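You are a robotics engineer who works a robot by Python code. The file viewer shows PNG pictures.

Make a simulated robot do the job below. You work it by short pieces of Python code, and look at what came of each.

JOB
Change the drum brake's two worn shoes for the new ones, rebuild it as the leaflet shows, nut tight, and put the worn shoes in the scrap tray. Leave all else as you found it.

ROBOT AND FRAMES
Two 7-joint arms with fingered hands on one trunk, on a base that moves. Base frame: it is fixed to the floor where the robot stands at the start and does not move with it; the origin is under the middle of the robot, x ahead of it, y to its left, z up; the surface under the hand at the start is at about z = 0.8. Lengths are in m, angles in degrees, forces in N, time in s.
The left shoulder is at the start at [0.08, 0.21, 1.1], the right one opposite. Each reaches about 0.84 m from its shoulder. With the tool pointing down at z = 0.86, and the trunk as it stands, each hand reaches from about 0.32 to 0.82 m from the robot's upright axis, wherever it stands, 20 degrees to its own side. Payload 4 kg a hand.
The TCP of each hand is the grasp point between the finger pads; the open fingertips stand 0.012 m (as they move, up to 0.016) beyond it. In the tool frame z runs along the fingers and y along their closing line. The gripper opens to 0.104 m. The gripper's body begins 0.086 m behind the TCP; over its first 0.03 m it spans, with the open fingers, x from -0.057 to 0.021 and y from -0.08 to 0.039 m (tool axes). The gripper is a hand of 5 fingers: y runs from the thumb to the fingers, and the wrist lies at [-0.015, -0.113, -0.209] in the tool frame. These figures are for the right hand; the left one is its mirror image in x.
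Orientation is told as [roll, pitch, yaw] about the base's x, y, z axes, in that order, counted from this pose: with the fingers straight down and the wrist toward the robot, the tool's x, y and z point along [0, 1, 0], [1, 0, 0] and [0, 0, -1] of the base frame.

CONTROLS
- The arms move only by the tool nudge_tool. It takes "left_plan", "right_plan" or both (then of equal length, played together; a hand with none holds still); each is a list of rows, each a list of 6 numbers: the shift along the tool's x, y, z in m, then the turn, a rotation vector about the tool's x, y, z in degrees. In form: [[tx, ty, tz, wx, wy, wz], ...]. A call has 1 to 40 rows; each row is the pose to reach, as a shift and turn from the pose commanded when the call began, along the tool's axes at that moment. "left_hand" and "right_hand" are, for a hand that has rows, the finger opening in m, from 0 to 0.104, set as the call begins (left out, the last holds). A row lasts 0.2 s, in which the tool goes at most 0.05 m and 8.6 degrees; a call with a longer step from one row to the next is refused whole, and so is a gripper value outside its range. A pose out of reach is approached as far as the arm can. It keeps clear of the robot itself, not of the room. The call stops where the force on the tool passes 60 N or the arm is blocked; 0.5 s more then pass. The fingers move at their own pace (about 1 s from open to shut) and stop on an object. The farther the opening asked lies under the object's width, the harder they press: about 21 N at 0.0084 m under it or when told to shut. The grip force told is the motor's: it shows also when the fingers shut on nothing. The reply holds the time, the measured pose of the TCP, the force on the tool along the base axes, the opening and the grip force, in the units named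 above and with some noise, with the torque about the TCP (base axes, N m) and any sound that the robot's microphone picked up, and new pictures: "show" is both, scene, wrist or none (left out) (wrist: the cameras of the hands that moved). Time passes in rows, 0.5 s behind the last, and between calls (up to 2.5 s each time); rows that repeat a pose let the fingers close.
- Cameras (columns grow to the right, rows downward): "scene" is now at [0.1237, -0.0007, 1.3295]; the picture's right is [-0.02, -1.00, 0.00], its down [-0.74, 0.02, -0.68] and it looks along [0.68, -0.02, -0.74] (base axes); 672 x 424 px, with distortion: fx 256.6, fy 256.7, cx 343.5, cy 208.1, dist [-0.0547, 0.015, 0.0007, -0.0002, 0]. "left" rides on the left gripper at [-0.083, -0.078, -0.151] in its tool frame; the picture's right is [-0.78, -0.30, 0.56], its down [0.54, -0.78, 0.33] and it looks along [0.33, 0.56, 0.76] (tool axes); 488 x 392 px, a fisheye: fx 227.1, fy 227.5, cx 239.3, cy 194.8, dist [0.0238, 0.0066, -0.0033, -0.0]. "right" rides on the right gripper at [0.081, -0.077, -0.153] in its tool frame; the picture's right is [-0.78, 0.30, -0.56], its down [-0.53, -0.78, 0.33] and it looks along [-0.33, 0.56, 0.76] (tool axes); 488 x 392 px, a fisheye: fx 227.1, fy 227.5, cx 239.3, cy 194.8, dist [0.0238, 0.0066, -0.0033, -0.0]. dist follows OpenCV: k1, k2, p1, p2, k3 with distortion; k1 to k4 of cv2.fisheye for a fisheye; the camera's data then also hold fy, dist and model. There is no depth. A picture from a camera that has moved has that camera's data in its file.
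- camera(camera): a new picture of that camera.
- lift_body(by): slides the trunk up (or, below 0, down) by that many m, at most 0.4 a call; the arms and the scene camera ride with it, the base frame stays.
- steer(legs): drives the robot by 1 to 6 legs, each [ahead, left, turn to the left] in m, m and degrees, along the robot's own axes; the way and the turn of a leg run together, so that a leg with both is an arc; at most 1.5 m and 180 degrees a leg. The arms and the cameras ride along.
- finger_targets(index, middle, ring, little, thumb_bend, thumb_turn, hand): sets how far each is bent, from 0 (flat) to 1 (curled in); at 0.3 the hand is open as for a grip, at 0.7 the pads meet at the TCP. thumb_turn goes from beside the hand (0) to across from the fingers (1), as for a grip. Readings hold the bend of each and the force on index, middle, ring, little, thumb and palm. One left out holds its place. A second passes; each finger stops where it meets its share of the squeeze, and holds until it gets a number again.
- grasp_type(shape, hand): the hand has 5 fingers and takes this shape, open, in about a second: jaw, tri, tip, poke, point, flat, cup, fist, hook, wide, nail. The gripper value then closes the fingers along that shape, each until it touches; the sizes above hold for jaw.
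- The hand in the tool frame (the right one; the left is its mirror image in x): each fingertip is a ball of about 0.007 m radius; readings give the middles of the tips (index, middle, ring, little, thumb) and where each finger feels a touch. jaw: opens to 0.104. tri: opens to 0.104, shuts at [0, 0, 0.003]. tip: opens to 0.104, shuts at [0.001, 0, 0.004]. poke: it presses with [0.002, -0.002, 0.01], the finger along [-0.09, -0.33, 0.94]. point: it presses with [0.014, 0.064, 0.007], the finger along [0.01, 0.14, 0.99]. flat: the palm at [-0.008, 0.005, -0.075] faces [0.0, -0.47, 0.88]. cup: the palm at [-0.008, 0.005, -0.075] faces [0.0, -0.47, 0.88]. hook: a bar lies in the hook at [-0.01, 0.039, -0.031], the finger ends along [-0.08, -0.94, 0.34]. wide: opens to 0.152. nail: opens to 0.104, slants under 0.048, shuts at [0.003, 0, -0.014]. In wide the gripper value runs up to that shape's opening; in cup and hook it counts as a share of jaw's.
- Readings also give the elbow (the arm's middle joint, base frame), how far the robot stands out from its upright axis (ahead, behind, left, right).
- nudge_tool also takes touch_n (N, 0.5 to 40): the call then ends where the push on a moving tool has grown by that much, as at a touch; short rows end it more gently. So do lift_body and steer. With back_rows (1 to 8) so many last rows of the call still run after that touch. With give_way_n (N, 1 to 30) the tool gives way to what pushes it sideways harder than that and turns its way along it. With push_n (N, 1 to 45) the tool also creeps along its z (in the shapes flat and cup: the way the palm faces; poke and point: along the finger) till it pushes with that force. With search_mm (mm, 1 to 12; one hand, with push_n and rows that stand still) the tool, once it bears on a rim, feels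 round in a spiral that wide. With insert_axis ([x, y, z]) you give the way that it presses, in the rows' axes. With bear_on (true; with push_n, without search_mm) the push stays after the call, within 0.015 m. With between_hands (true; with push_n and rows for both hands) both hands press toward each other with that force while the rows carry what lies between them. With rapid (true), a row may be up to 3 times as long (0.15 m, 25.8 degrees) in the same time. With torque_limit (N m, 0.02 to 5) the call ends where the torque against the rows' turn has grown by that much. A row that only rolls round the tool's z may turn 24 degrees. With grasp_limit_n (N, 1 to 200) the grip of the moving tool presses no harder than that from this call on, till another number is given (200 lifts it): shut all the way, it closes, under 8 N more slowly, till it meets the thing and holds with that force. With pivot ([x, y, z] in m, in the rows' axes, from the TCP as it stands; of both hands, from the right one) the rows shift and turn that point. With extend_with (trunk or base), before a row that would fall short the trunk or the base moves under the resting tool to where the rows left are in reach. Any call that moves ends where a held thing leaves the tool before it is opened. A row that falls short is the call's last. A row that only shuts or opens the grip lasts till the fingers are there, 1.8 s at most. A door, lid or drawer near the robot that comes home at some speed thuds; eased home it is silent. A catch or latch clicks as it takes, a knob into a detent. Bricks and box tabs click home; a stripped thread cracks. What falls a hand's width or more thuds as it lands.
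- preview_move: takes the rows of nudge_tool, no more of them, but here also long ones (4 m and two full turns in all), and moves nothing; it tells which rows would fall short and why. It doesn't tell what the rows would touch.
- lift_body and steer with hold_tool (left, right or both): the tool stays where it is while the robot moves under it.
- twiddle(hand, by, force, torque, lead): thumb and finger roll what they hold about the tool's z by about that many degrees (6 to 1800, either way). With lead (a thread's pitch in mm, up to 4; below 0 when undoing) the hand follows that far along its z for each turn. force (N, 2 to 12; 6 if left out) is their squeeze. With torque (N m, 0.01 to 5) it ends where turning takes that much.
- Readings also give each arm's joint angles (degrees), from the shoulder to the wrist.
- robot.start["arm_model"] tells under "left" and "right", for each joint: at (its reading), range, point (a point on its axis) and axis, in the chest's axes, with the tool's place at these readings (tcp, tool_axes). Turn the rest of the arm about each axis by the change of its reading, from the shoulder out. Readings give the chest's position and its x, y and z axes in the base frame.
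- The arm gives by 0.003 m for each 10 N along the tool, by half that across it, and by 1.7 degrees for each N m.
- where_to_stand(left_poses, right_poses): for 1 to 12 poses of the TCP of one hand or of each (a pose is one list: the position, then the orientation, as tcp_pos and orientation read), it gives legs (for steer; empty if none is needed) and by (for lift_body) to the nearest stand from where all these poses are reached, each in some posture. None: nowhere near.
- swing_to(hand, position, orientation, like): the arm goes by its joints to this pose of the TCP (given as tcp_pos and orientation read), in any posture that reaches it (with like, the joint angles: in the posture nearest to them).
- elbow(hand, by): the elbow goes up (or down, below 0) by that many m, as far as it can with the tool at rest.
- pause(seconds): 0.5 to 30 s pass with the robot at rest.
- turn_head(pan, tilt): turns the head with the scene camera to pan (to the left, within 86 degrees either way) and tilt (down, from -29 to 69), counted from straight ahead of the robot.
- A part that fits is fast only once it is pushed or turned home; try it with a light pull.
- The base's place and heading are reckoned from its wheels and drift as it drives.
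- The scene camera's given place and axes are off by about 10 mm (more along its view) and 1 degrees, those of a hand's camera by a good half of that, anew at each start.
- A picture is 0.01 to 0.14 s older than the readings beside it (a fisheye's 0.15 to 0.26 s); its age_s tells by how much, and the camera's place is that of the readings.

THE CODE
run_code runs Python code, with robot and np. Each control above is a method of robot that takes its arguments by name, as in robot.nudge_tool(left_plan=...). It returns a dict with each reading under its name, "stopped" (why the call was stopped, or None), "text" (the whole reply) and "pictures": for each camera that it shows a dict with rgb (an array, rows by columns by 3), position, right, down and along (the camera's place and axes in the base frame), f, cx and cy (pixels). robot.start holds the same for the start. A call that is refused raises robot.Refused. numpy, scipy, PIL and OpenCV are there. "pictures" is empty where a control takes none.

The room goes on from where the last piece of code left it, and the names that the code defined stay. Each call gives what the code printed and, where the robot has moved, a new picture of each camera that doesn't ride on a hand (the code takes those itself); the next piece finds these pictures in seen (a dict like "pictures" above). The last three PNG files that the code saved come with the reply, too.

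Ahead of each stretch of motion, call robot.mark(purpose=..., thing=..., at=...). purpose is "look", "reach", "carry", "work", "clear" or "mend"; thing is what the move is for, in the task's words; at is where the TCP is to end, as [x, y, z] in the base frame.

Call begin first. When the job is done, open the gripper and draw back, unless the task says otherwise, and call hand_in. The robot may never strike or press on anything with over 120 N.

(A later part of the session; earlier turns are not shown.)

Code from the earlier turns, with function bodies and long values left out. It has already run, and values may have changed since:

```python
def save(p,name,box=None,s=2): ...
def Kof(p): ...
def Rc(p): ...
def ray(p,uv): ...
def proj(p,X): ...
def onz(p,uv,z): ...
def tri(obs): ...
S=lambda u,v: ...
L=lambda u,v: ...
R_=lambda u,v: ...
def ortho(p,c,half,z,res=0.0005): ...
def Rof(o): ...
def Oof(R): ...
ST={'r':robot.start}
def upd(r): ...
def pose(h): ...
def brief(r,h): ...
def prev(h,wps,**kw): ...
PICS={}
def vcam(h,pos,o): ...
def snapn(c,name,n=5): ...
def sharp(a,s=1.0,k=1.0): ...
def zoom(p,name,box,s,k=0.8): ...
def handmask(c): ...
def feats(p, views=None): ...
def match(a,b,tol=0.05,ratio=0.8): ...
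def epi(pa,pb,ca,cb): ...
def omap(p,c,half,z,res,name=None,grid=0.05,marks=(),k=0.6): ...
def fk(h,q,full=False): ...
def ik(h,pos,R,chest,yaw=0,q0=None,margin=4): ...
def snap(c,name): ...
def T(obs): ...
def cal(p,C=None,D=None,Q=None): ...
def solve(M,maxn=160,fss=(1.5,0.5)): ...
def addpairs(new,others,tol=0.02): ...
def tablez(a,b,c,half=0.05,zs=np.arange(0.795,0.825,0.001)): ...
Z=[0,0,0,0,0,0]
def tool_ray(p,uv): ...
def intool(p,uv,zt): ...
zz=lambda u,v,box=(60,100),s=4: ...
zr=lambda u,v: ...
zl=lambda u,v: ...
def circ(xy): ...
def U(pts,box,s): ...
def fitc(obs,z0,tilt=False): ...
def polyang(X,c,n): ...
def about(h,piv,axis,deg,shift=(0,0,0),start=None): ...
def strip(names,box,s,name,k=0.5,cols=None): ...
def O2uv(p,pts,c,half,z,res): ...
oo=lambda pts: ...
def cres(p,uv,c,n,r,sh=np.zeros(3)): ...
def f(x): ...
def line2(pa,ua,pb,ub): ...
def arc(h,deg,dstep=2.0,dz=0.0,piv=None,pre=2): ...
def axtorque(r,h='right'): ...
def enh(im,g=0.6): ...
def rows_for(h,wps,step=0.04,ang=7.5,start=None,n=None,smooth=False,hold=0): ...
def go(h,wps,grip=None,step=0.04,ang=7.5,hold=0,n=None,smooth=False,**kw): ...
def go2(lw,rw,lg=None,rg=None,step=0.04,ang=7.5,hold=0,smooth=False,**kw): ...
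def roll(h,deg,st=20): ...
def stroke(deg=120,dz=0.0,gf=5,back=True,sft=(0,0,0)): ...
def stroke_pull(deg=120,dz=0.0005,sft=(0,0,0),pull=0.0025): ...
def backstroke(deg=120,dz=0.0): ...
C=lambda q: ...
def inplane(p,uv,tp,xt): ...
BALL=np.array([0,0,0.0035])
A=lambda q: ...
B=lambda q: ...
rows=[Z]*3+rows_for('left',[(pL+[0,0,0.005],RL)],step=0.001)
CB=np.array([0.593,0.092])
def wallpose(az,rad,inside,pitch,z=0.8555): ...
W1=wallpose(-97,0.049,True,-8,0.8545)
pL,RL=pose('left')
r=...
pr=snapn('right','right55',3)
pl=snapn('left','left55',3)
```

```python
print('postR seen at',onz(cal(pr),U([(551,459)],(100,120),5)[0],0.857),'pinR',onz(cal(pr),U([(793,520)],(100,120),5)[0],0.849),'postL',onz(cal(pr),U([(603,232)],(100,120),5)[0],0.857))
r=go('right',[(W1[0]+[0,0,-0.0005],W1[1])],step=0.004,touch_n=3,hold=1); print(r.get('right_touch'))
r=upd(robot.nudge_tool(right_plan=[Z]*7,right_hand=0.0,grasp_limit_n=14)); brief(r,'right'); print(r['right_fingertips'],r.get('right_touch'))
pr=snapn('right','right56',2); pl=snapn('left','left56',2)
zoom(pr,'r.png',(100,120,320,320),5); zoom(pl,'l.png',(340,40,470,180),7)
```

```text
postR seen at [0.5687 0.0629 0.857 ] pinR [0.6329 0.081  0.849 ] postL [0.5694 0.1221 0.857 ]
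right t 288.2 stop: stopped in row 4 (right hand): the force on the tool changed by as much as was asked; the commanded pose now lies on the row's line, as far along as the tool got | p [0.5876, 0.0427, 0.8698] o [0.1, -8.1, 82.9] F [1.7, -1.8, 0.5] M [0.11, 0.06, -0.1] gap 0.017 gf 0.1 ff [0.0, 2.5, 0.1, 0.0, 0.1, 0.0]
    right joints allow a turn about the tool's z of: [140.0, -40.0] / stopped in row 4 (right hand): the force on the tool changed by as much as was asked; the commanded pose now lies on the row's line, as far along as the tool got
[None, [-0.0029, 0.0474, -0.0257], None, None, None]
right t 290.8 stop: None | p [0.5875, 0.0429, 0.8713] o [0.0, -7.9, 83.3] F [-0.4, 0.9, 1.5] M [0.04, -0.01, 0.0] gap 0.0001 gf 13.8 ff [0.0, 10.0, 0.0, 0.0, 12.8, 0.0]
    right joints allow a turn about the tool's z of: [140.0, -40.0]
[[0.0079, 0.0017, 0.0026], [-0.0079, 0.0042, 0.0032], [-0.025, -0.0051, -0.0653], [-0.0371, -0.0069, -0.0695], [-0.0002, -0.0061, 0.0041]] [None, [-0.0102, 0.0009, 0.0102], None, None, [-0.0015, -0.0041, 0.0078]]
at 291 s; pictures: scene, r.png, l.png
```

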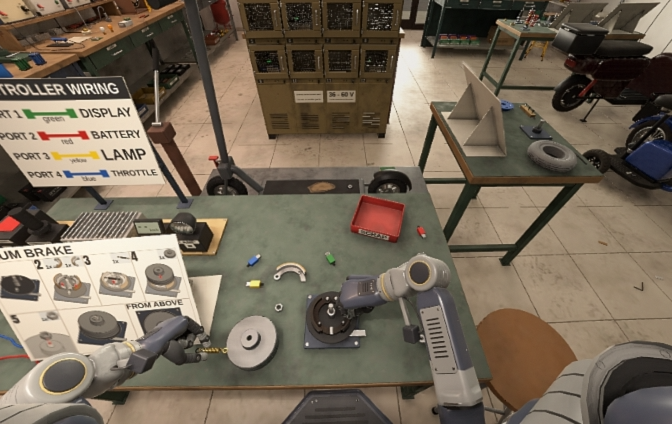

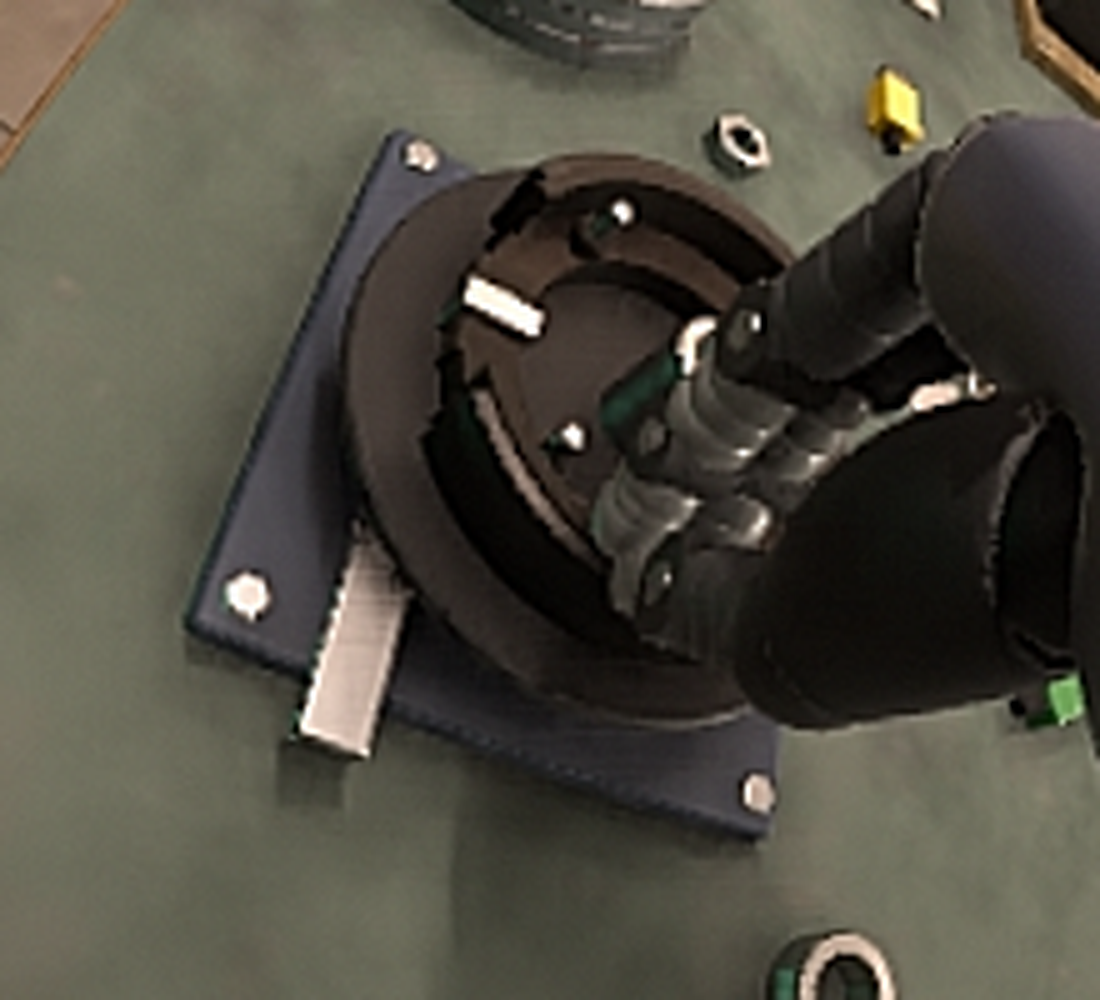

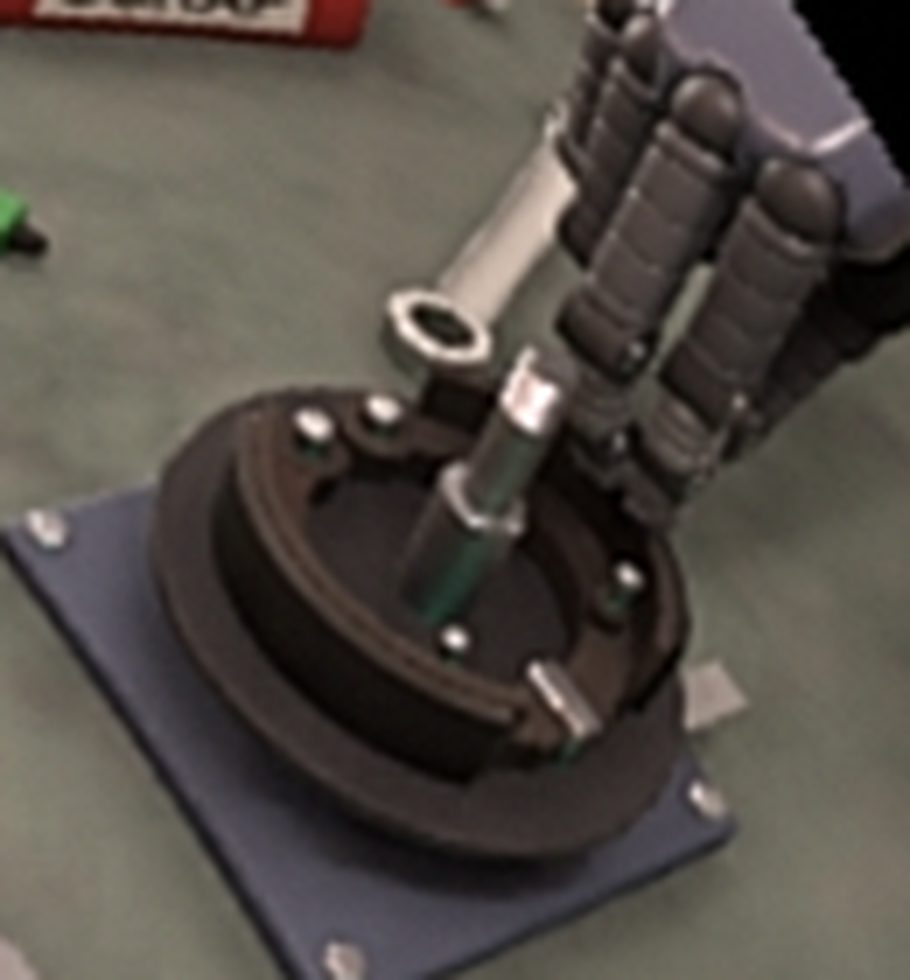

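```python
robot.mark(purpose='mend',thing='worn shoe (right)',at=list(W1[0]))
W1=wallpose(-97,0.0495,True,-13,0.8535)
r=go('right',[(W1[0]+[0,0,0.016],W1[1])],grip=0.015,n=4,hold=1); print(r['right_fingertips'])
r=go('right',[W1],step=0.004,touch_n=3,hold=1); print(r.get('right_touch'))
if r['right_tcp_pos'][2]<0.8605:
    r=upd(robot.nudge_tool(right_plan=[Z]*6,right_hand=0.0,grasp_limit_n=14)); brief(r,'right'); print(r['right_fingertips'],r.get('right_touch'))
pr=snapn('right','right56',2); pl=snapn('left','left56',2)
zoom(pr,'r.png',(100,120,320,320),5); zoom(pl,'l.png',(340,40,470,180),7)
```

```text
right t 292.3 stop: None | p [0.5857, 0.0426, 0.8708] o [0.0, -13.3, 82.9] F [-0.6, -0.2, 0.3] M [-0.01, -0.02, 0.01] gap 0.0142 gf 0.0 ff [0.1, 0.0, 0.0, 0.0, 0.0, 0.1]
    right joints allow a turn about the tool's z of: [150.0, -40.0]
[[0.0089, 0.0134, 0.0036], [-0.0093, 0.0149, 0.0036], [-0.0255, -0.0072, -0.0551], [-0.0349, -0.0086, -0.0616], [0.0, -0.0153, 0.0025]]
right t 293.4 stop: None | p [0.5874, 0.0407, 0.8574] o [0.0, -12.9, 83.0] F [0.1, 0.8, 0.0] M [0.02, -0.02, -0.02] gap 0.0142 gf 0.0 ff [0.1, 0.0, 0.0, 0.0, 0.0, 0.0]
    right joints allow a turn about the tool's z of: [150.0, -40.0]
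None
right t 295.1 stop: None | p [0.5874, 0.0404, 0.8574] o [0.0, -12.8, 82.8] F [-0.1, 0.1, -0.3] M [0.0, 0.01, 0.0] gap 0.0034 gf 13.9 ff [8.1, 5.2, 0.0, 0.0, 14.0, 0.0]
    right joints allow a turn about the tool's z of: [150.0, -40.0]
[[0.009, 0.0074, 0.0039], [-0.0084, 0.0095, 0.0032], [-0.0247, -0.0078, -0.063], [-0.0363, -0.0074, -0.0686], [0.0008, -0.0114, 0.0023]] [[0.0095, 0.0035, 0.0032], [-0.0098, 0.0044, 0.0019], None, None, [-0.0001, -0.0064, 0.0035]]
at 295 s; pictures: scene, r.png, l.png
```

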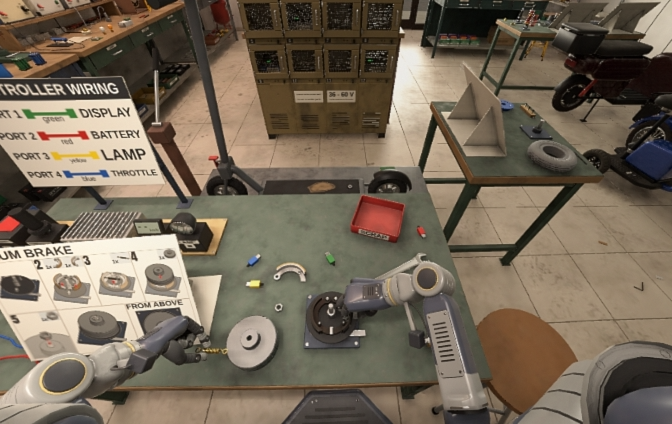

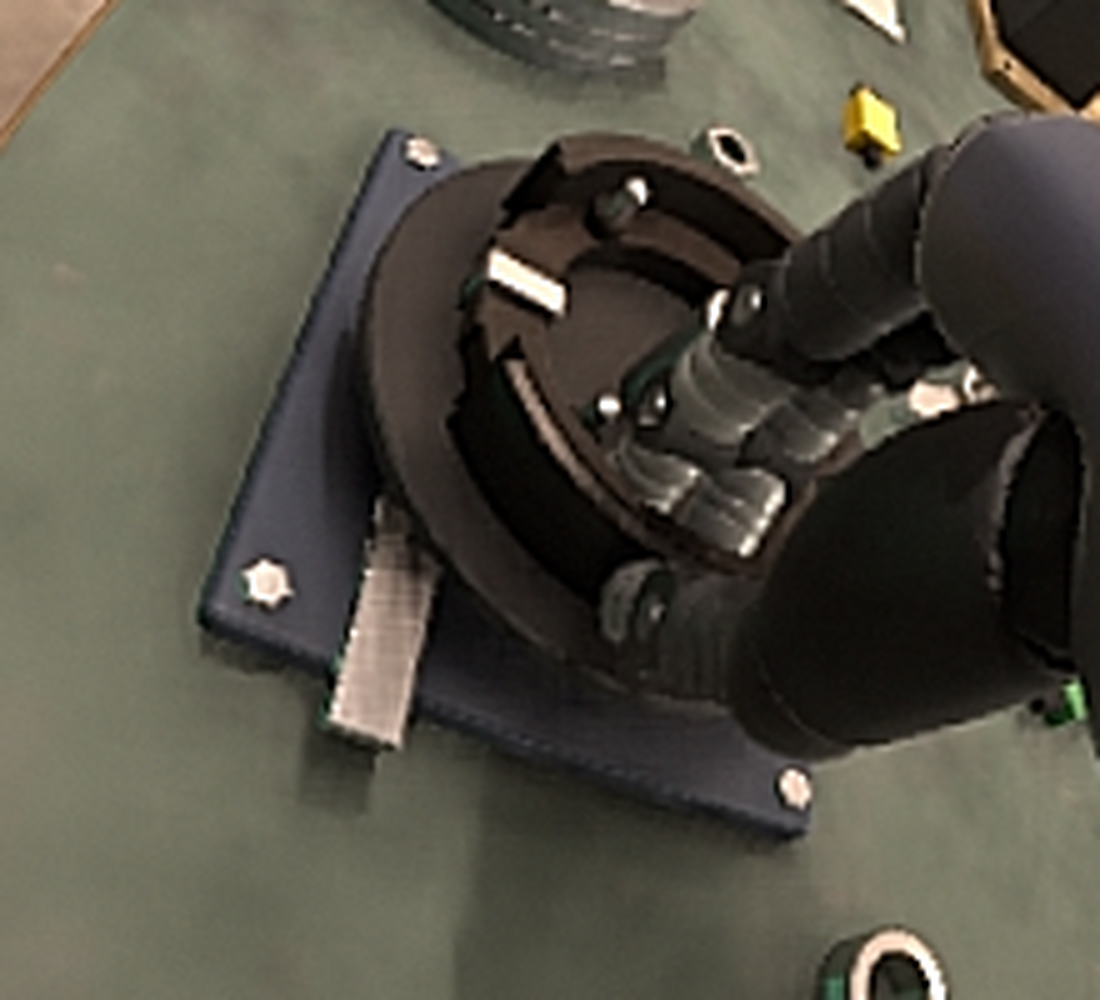

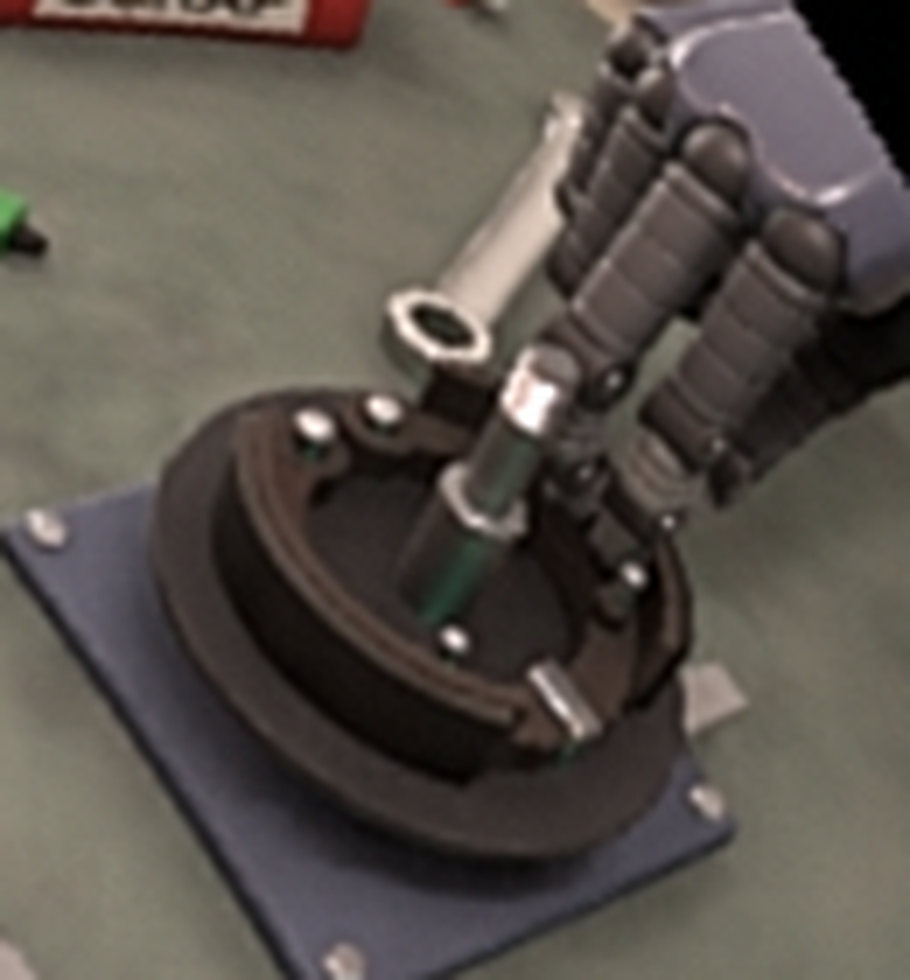

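```python
pR,RR=pose('right'); WORN1=(pR.copy(),RR.copy())
robot.mark(purpose='carry',thing='worn shoe (right) to scrap tray',at=[0.935,-0.07,0.83])
r=go('right',[(pR+[0,-0.001,0.028],RR)],step=0.004,touch_n=8,hold=1); print(r.get('right_touch'))
pr=snapn('right','right57',2); pl=snapn('left','left57',2)
zoom(pr,'r.png',(100,120,320,320),4); zoom(pl,'l.png',(340,40,470,180),7)
```

```text
right t 297.1 stop: None | p [0.5872, 0.0404, 0.885] o [0.0, -12.8, 82.8] F [0.2, -0.1, -0.7] M [-0.01, 0.01, -0.01] gap 0.0034 gf 14.2 ff [7.7, 6.0, 0.0, 0.0, 13.8, 0.0]
    right joints allow a turn about the tool's z of: [140.0, -30.0]
[[0.0093, 0.0039, 0.0033], [-0.0098, 0.004, 0.0031], None, None, [-0.0007, -0.0068, 0.004]]
at 297 s; pictures: scene, r.png, l.png
```

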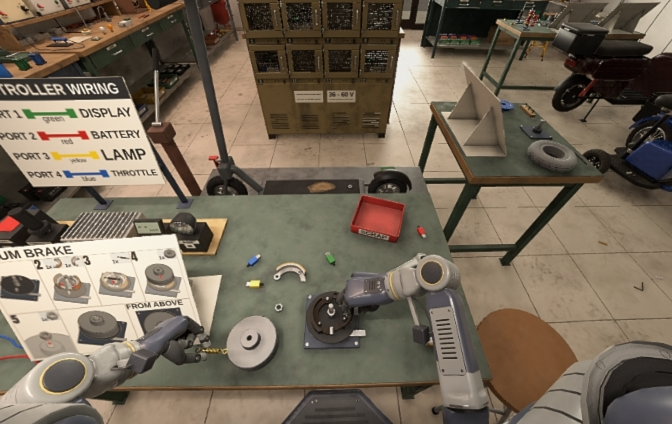

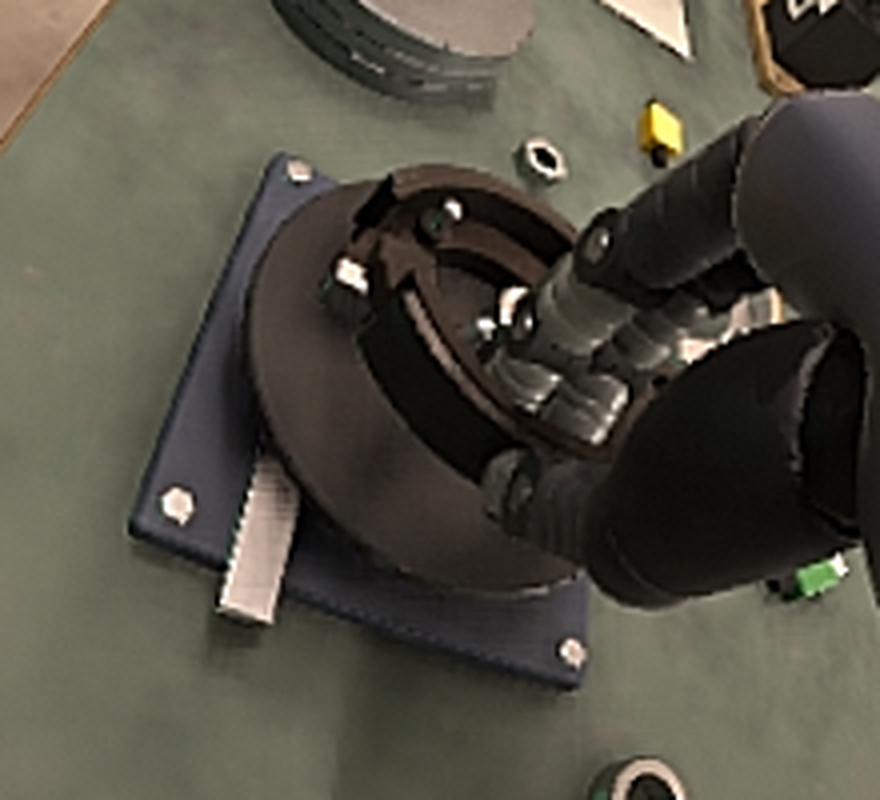

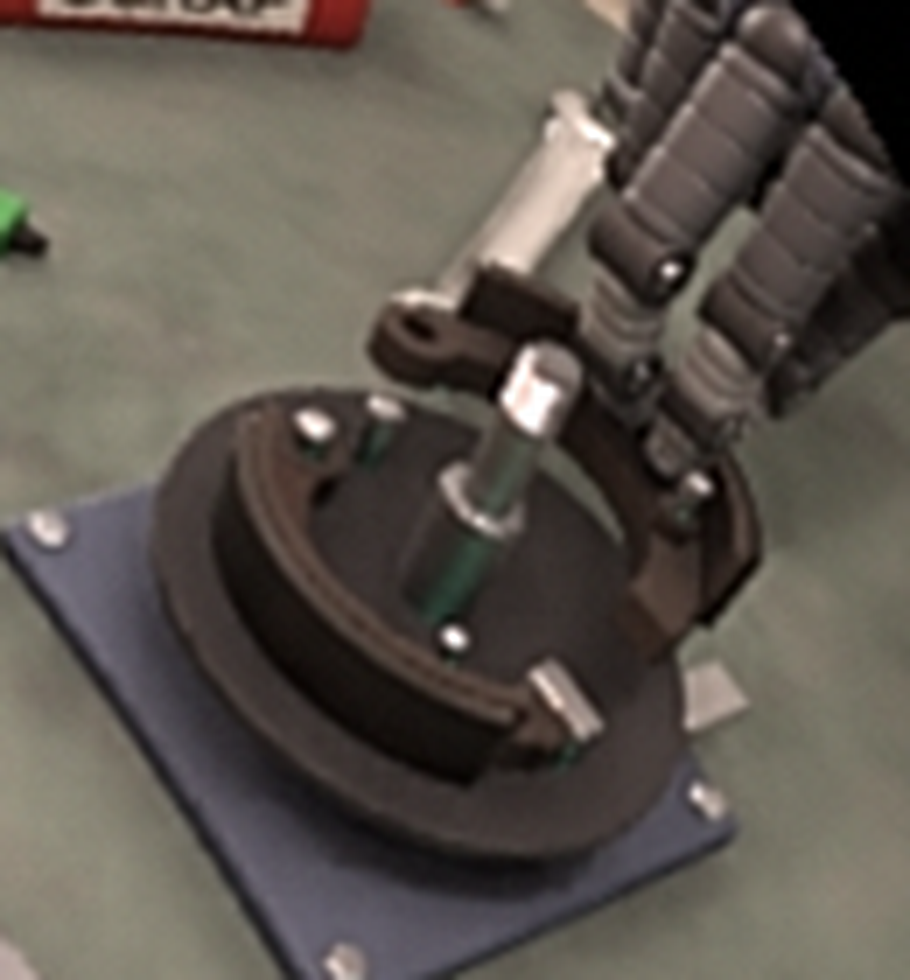

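```python
TC=np.array([0.925,-0.072]); tu=np.array([np.cos(np.radians(-19)),np.sin(np.radians(-19))])
t1=TC+0.013*tu; o1=(0,-13,-12)
wp=[((0.60,0.0,0.90),(0,-13,75)),((0.78,-0.05,0.905),(0,-13,25)),(np.r_[t1,0.89],o1),(np.r_[t1,0.845],o1)]
pv=prev('right',wp+[(np.r_[t1,0.825],o1)])
if pv['text'].startswith('every'):
    r=go('right',wp,step=0.035,ang=7.5,smooth=True)
    pr=snapn('right','right58',2); zoom(pr,'r.png',(80,80,340,340),4)
```

```text
every row is in reach
right fingertips at the last pose, as now bent (base frame): [[0.949, -0.068, 0.825], [0.946, -0.086, 0.826], [0.914, -0.097, 0.889], [0.91, -0.107, 0.893], [0.928, -0.074, 0.821]]
right t 301.2 stop: None | p [0.9383, -0.0756, 0.8465] o [-0.1, -12.8, -11.8] F [-0.3, -0.1, -0.1] M [0.0, 0.02, 0.01] gap 0.0031 gf 14.2 ff [7.7, 6.6, 0.0, 0.0, 13.6, 0.0]
    right joints allow a turn about the tool's z of: [70.0, -90.0]
at 301 s; pictures: scene, r.png
```

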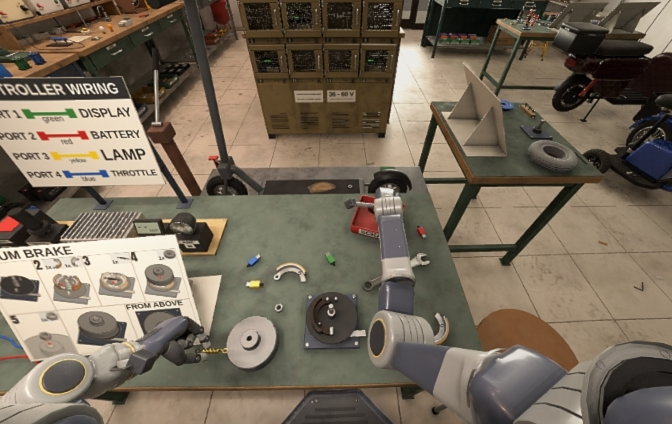

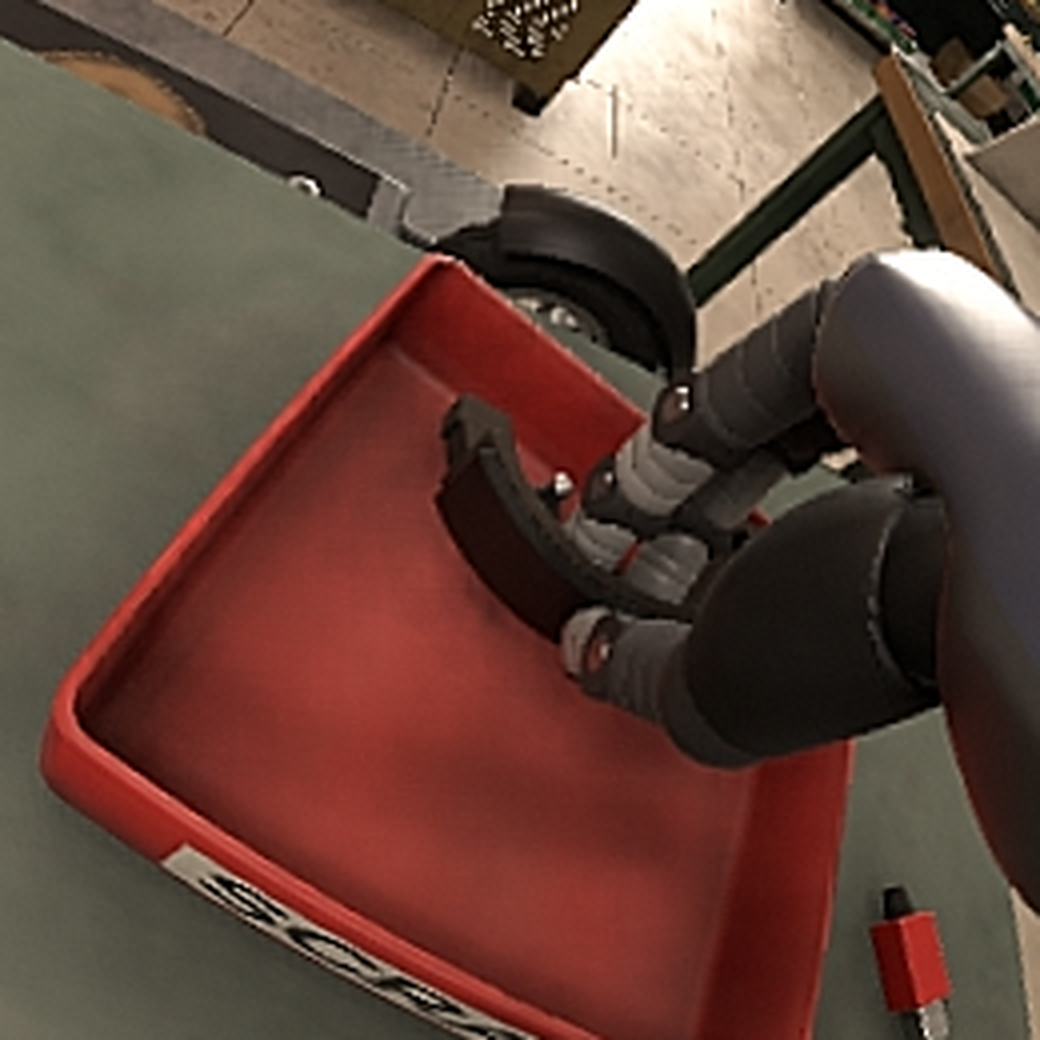

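```python
pR,RR=pose('right')
r=go('right',[(pR+[0.002,-0.0005,-0.026],RR)],step=0.004,touch_n=2.5)
robot.mark(purpose='clear',thing='worn shoe (right)',at=list(pR+[0,0,0.04]))
pR,RR=pose('right')
r=upd(robot.nudge_tool(right_plan=[Z]*2,right_hand=0.017)); brief(r,'right')
W2=wallpose(75,0.049,False,8,0.8545)
robot.mark(purpose='reach',thing='worn shoe (left)',at=list(W2[0]))
wp=[(pR+[-0.003,0,0.05],RR),((0.80,0.02,0.915),(0,-4,25)),((0.65,0.135,0.925),(0,6,65)),(W2[0]+[0.003,0.004,0.05],W2[1]),(W2[0]+[0,0.001,0.018],W2[1])]
pv=prev('right',wp+[W2])
if pv['text'].startswith('every'):
    r=go('right',wp,step=0.035,ang=7.5,smooth=True,hold=1,grip=0.015)
    pr=snapn('right','right59',2); pl=snapn('left','left59',2); zoom(pr,'r.png',(100,120,340,360),4); zoom(pl,'l.png',(180,0,488,300),4)
```

```text
right t 303.2 stop: stopped in row 7 (right hand): the force on the tool changed by as much as was asked; the commanded pose now lies on the row's line, as far along as the tool got | p [0.9398, -0.076, 0.8262] o [-0.1, -12.8, -11.7] F [-0.3, 0.7, 0.1] M [-0.03, -0.03, -0.01] gap 0.0031 gf 13.7 ff [7.9, 6.3, 0.0, 0.1, 13.8, 0.0]
    right joints allow a turn about the tool's z of: [60.0, -80.0] / stopped in row 7 (right hand): the force on the tool changed by as much as was asked; the commanded pose now lies on the row's line, as far along as the tool got
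right t 304.9 stop: None | p [0.9398, -0.0761, 0.8249] o [-0.1, -12.9, -11.7] F [-0.9, 0.7, -0.5] M [-0.01, -0.01, -0.02] gap 0.0161 gf 0.0 ff [0.0, 0.1, 0.0, 0.1, 0.0, 0.0]
    right joints allow a turn about the tool's z of: [60.0, -80.0]
every row is in reach
right fingertips at the last pose, as now bent (base frame): [[0.603, 0.158, 0.852], [0.619, 0.154, 0.853], [0.631, 0.135, 0.916], [0.642, 0.132, 0.922], [0.602, 0.124, 0.858]]
right t 308.9 stop: None | p [0.6072, 0.1429, 0.8753] o [0.0, 7.9, 75.1] F [0.5, 0.3, -0.6] M [0.05, -0.03, 0.01] gap 0.0139 gf 0.0 ff [0.0, 0.0, 0.1, 0.1, 0.0, 0.0]
    right joints allow a turn about the tool's z of: [220.0, -170.0]
at 309 s; pictures: scene, r.png, l.png
```

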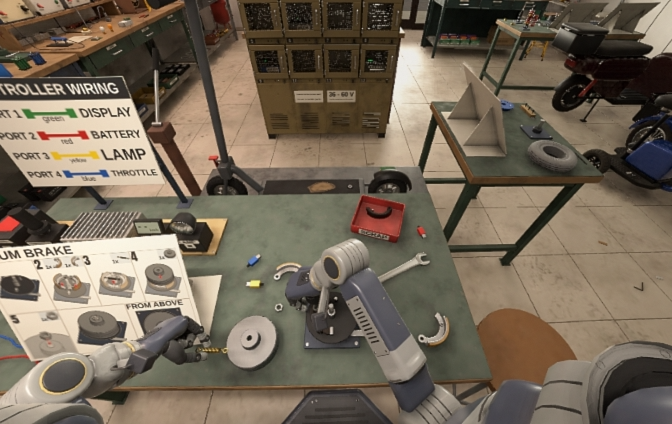

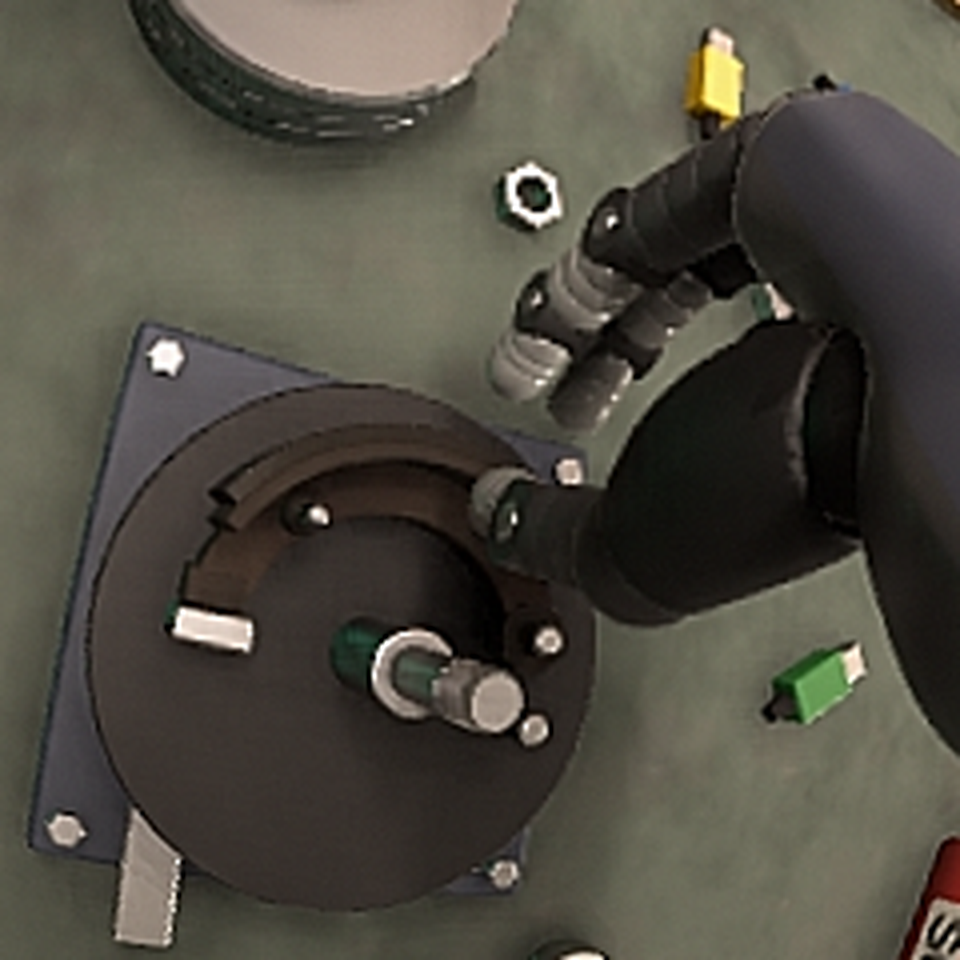

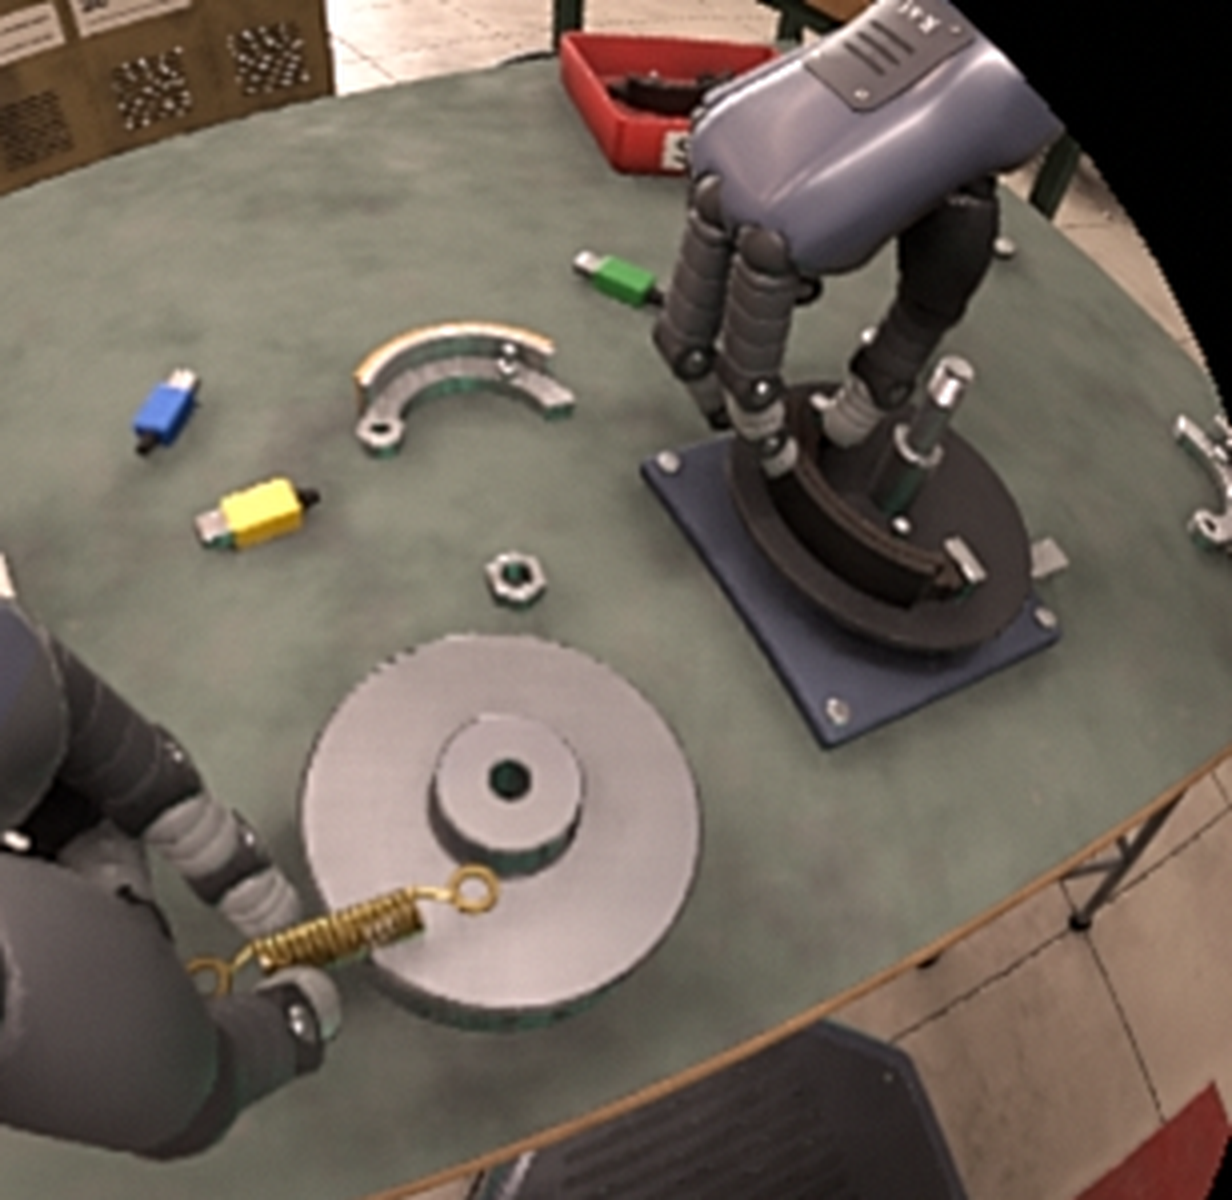

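```python
import inspect
print(pose('right'), pose('left'))
print(W2)
```

```text
(array([0.6072, 0.1429, 0.8753]), array([[-0.9664,  0.2547, -0.0353],
       [ 0.2571,  0.9572, -0.1328],
       [-0.    , -0.1374, -0.9905]])) (array([0.5068, 0.3607, 0.9048]), array([[-0.0656,  0.992 , -0.1082],
       [ 0.9174,  0.0173, -0.3975],
       [-0.3924, -0.1253, -0.9112]]))
(array([0.6058, 0.1398, 0.858 ]), array([[-0.9659,  0.2563, -0.036 ],
       [ 0.2588,  0.9565, -0.1344],
       [ 0.    , -0.1392, -0.9903]]))
at 309 s; pictures: none, as the robot has not moved
```

```python
pr=snapn('right','r60',3); ps=snapn('scene','s60',3)
save(pr,'a.png',None,2); save(ps,'b.png',None,2)
print(ST['r']['text'])
```

```text
time_s: 308.9
left_tcp_pos: [0.5068, 0.3607, 0.9048]
left_orientation: [-23.3, 7.2, 1.0]
left_force: [-0.3, -0.3, -1.4]
left_moment: [0.01, -0.01, -0.02]
left_finger_gap: 0.0085
left_grasp_force: 3.6
left_shape: tip
left_bend: [0.67, 0.98, 1.0, 1.0, 0.66, 1.0]
left_finger forces: [2.8, 0.1, 0.0, 0.1, 2.8, 0.1]
left_fingertips: [[-0.0009, 0.0096, 0.0035], [0.0096, -0.0035, -0.054], [0.0256, -0.006, -0.0616], [0.037, -0.0057, -0.0683], [-0.0019, -0.0118, 0.0029]]
left_touch: [[-0.0006, 0.0044, 0.0039], -, -, -, [-0.0013, -0.0058, 0.0027]]
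left_joint angles: [-2.5, -29.2, 46.2, 125.8, 54.1, -87.1, -21.1]
left_elbow: [0.1719, 0.2966, 1.0181]
right_tcp_pos: [0.6072, 0.1429, 0.8753]
right_orientation: [0.0, 7.9, 75.1]
right_force: [0.5, 0.3, -0.6]
right_moment: [0.05, -0.03, 0.01]
right_finger_gap: 0.0139
right_grasp_force: 0.0
right_shape: tri
right_bend: [0.64, 0.64, 0.95, 0.97, 0.64, 1.0]
right_finger forces: [0.0, 0.0, 0.1, 0.1, 0.0, 0.0]
right_fingertips: [[0.0074, 0.0132, 0.0053], [-0.0084, 0.0159, 0.0047], [-0.0244, -0.0073, -0.055], [-0.0372, -0.0081, -0.0616], [0.0004, -0.0161, 0.003]]
right_joint angles: [-45.1, 12.6, 14.2, 98.5, 16.9, -89.2, -41.5]
right_elbow: [0.3598, -0.0772, 0.9741]
right joints allow a turn about the tool's z of: [220.0, -170.0]
trunk travel left (down, up): [-0.646, 0.194]
robot x, y, heading: [0.2485, 0.096, -0.4]
stands out: [0.424, 0.27, 0.418, 0.301]
chest position: [0.2519, 0.0967, 1.2712]
chest axes: [[1.0, -0.0022, -0.001], [0.0022, 1.0, -0.0006], [0.001, 0.0006, 1.0]]
head pan, tilt: [-1.3, 47.2]
at 309 s; pictures: a.png, b.png
```

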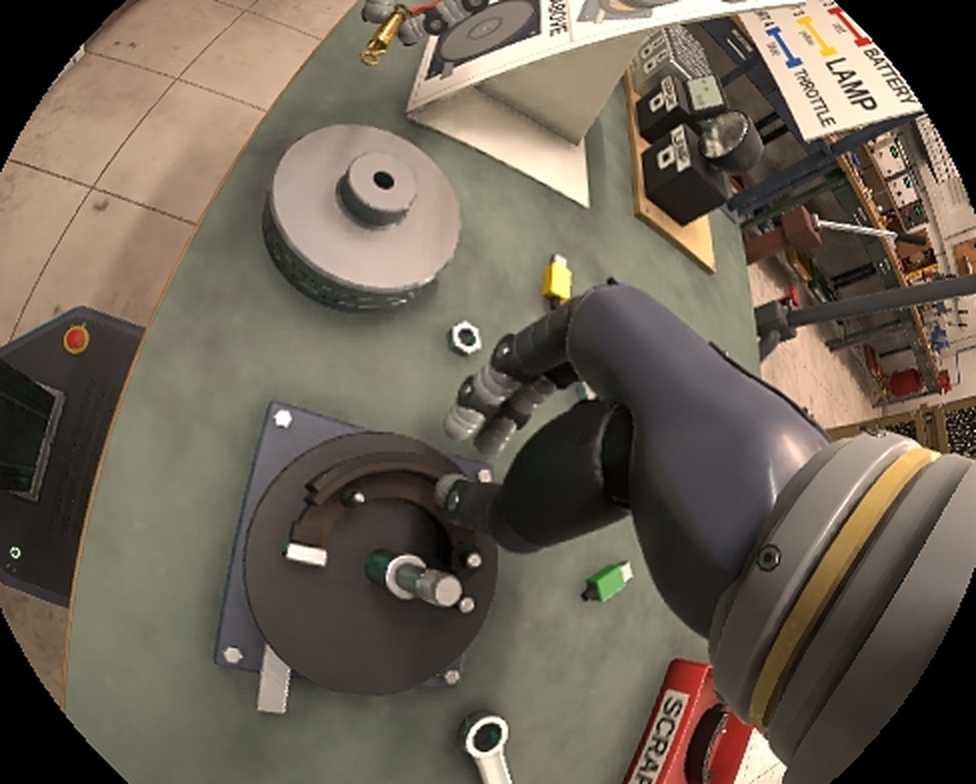

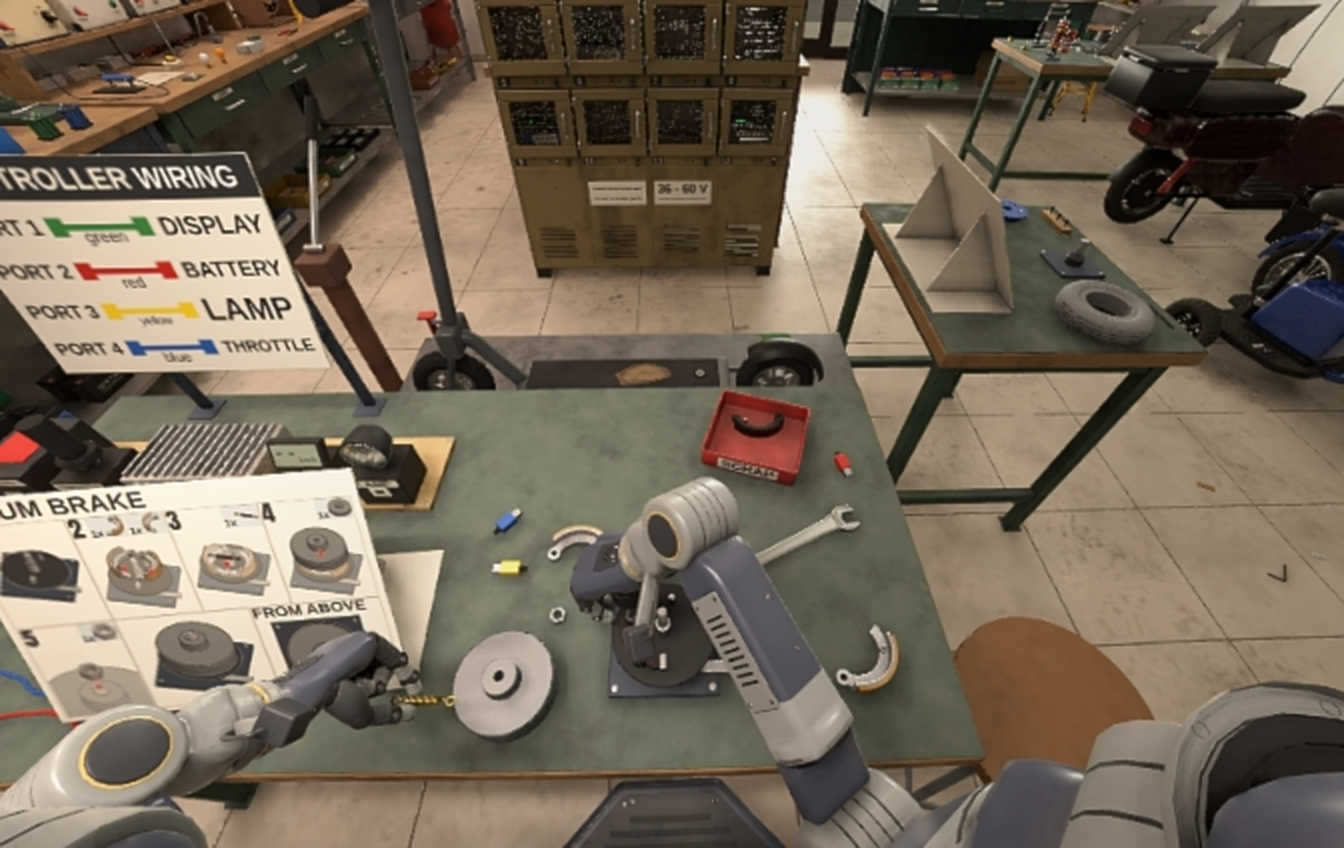

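```python
robot.mark(purpose='reach',thing='left worn shoe',at=[float(x) for x in W2[0]])
r=go('right',[W2],step=0.004,touch_n=3,hold=1)
if pose('right')[0][2]<0.8605:
    r=upd(robot.nudge_tool(right_plan=[Z]*6,right_hand=0.0,grasp_limit_n=14)); brief(r,'right')
    print(r['right_fingertips'],r['right_touch'])
    p_,R_=pose('right')
    if r['right_finger_gap']>0.002:
        robot.mark(purpose='carry',thing='left worn shoe',at=[0.909,-0.0665,0.826])
        r=go('right',[(p_+[0,0,0.028],R_)],step=0.006,touch_n=8)
pr=snapn('right','r61',3); save(pr,'a.png',None,2)
```

```text
right t 310.4 stop: None | p [0.6052, 0.1392, 0.8574] o [0.0, 7.9, 75.0] F [-0.3, 0.2, -0.4] M [0.01, -0.01, -0.01] gap 0.0139 gf 0.0 ff [0.0, 0.0, 0.0, 0.1, 0.0, 0.0]
    right joints allow a turn about the tool's z of: [220.0, -170.0]
right t 312.9 stop: None | p [0.6061, 0.1398, 0.8591] o [-0.1, 7.8, 75.0] F [1.3, 3.0, -0.6] M [0.05, -0.02, 0.0] gap 0.0028 gf 13.9 ff [8.7, 6.9, 0.0, 0.1, 13.3, 0.0]
    right joints allow a turn about the tool's z of: [220.0, -170.0]
[[0.0087, 0.008, 0.0036], [-0.0085, 0.0085, 0.004], [-0.0251, -0.0049, -0.0658], [-0.0375, -0.0058, -0.069], [-0.0002, -0.0105, 0.0031]] [[0.0091, 0.0032, 0.0056], [-0.0087, 0.0035, 0.0037], None, None, [0.0008, -0.0048, 0.002]]
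right t 314.4 stop: None | p [0.6052, 0.141, 0.8889] o [0.0, 7.8, 74.9] F [-0.1, 0.3, -0.9] M [0.03, 0.0, 0.03] gap 0.0023 gf 14.4 ff [7.7, 6.3, 0.0, 0.0, 14.0, 0.0]
    right joints allow a turn about the tool's z of: [220.0, -170.0]
at 314 s; pictures: scene, a.png
```

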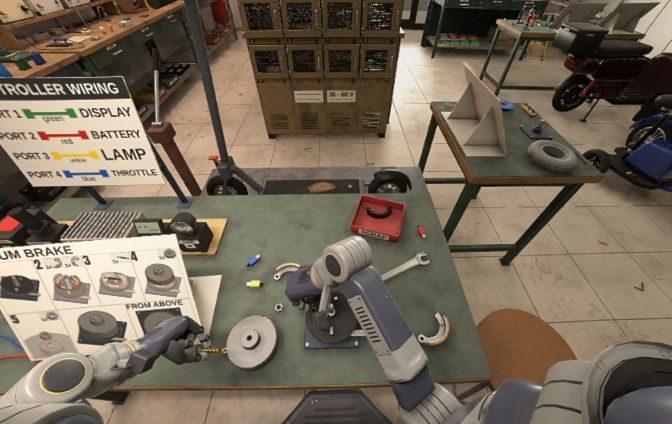

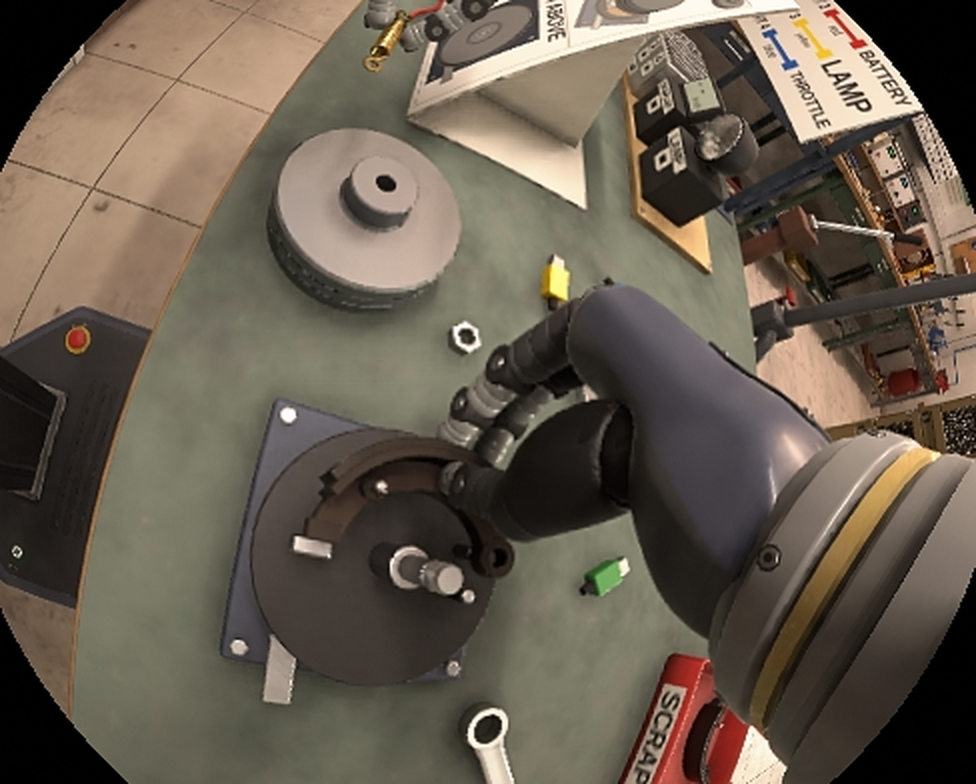

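```python
ps=snapn('scene','s61',3)
tu=np.array([np.cos(np.radians(-19)),np.sin(np.radians(-19))]); tv=np.array([-tu[1],tu[0]])
TC=np.array([0.925,-0.072])
PT=TC-0.016*tu-0.0127*tv
cen=PT-0.049*np.array([np.cos(np.radians(-34)),np.sin(np.radians(-34))])
mk=[tuple(cen+0.052*np.array([np.cos(np.radians(a)),np.sin(np.radians(a))])) for a in np.arange(-94,70,10)]
omap(ps,(0.925,-0.072),0.12,0.84,0.0003,'a.png',grid=0.05,marks=mk)
omap(ps,(0.925,-0.072),0.12,0.82,0.0003,'b.png',grid=0.05,marks=mk)
p_,R_=pose('right')
wps=[(p_+[0.01,0.003,0.04],Rof((0,8,70))),((0.72,0.10,0.945),Rof((0,8,25))),((PT[0]-0.03,PT[1]+0.02,0.905),Rof((0,8,-28))),((PT[0],PT[1],0.875),Rof((0,8,-34))),((PT[0],PT[1],0.826),Rof((0,8,-34)))]
prev('right',wps); print(PT)
```

```text
every row is in reach
right fingertips at the last pose, as now bent (base frame): [[0.916, -0.078, 0.821], [0.906, -0.093, 0.822], [0.894, -0.104, 0.891], [0.887, -0.114, 0.896], [0.897, -0.076, 0.824]]
[ 0.9057 -0.0788]
at 314 s; pictures: scene, a.png, b.png
```

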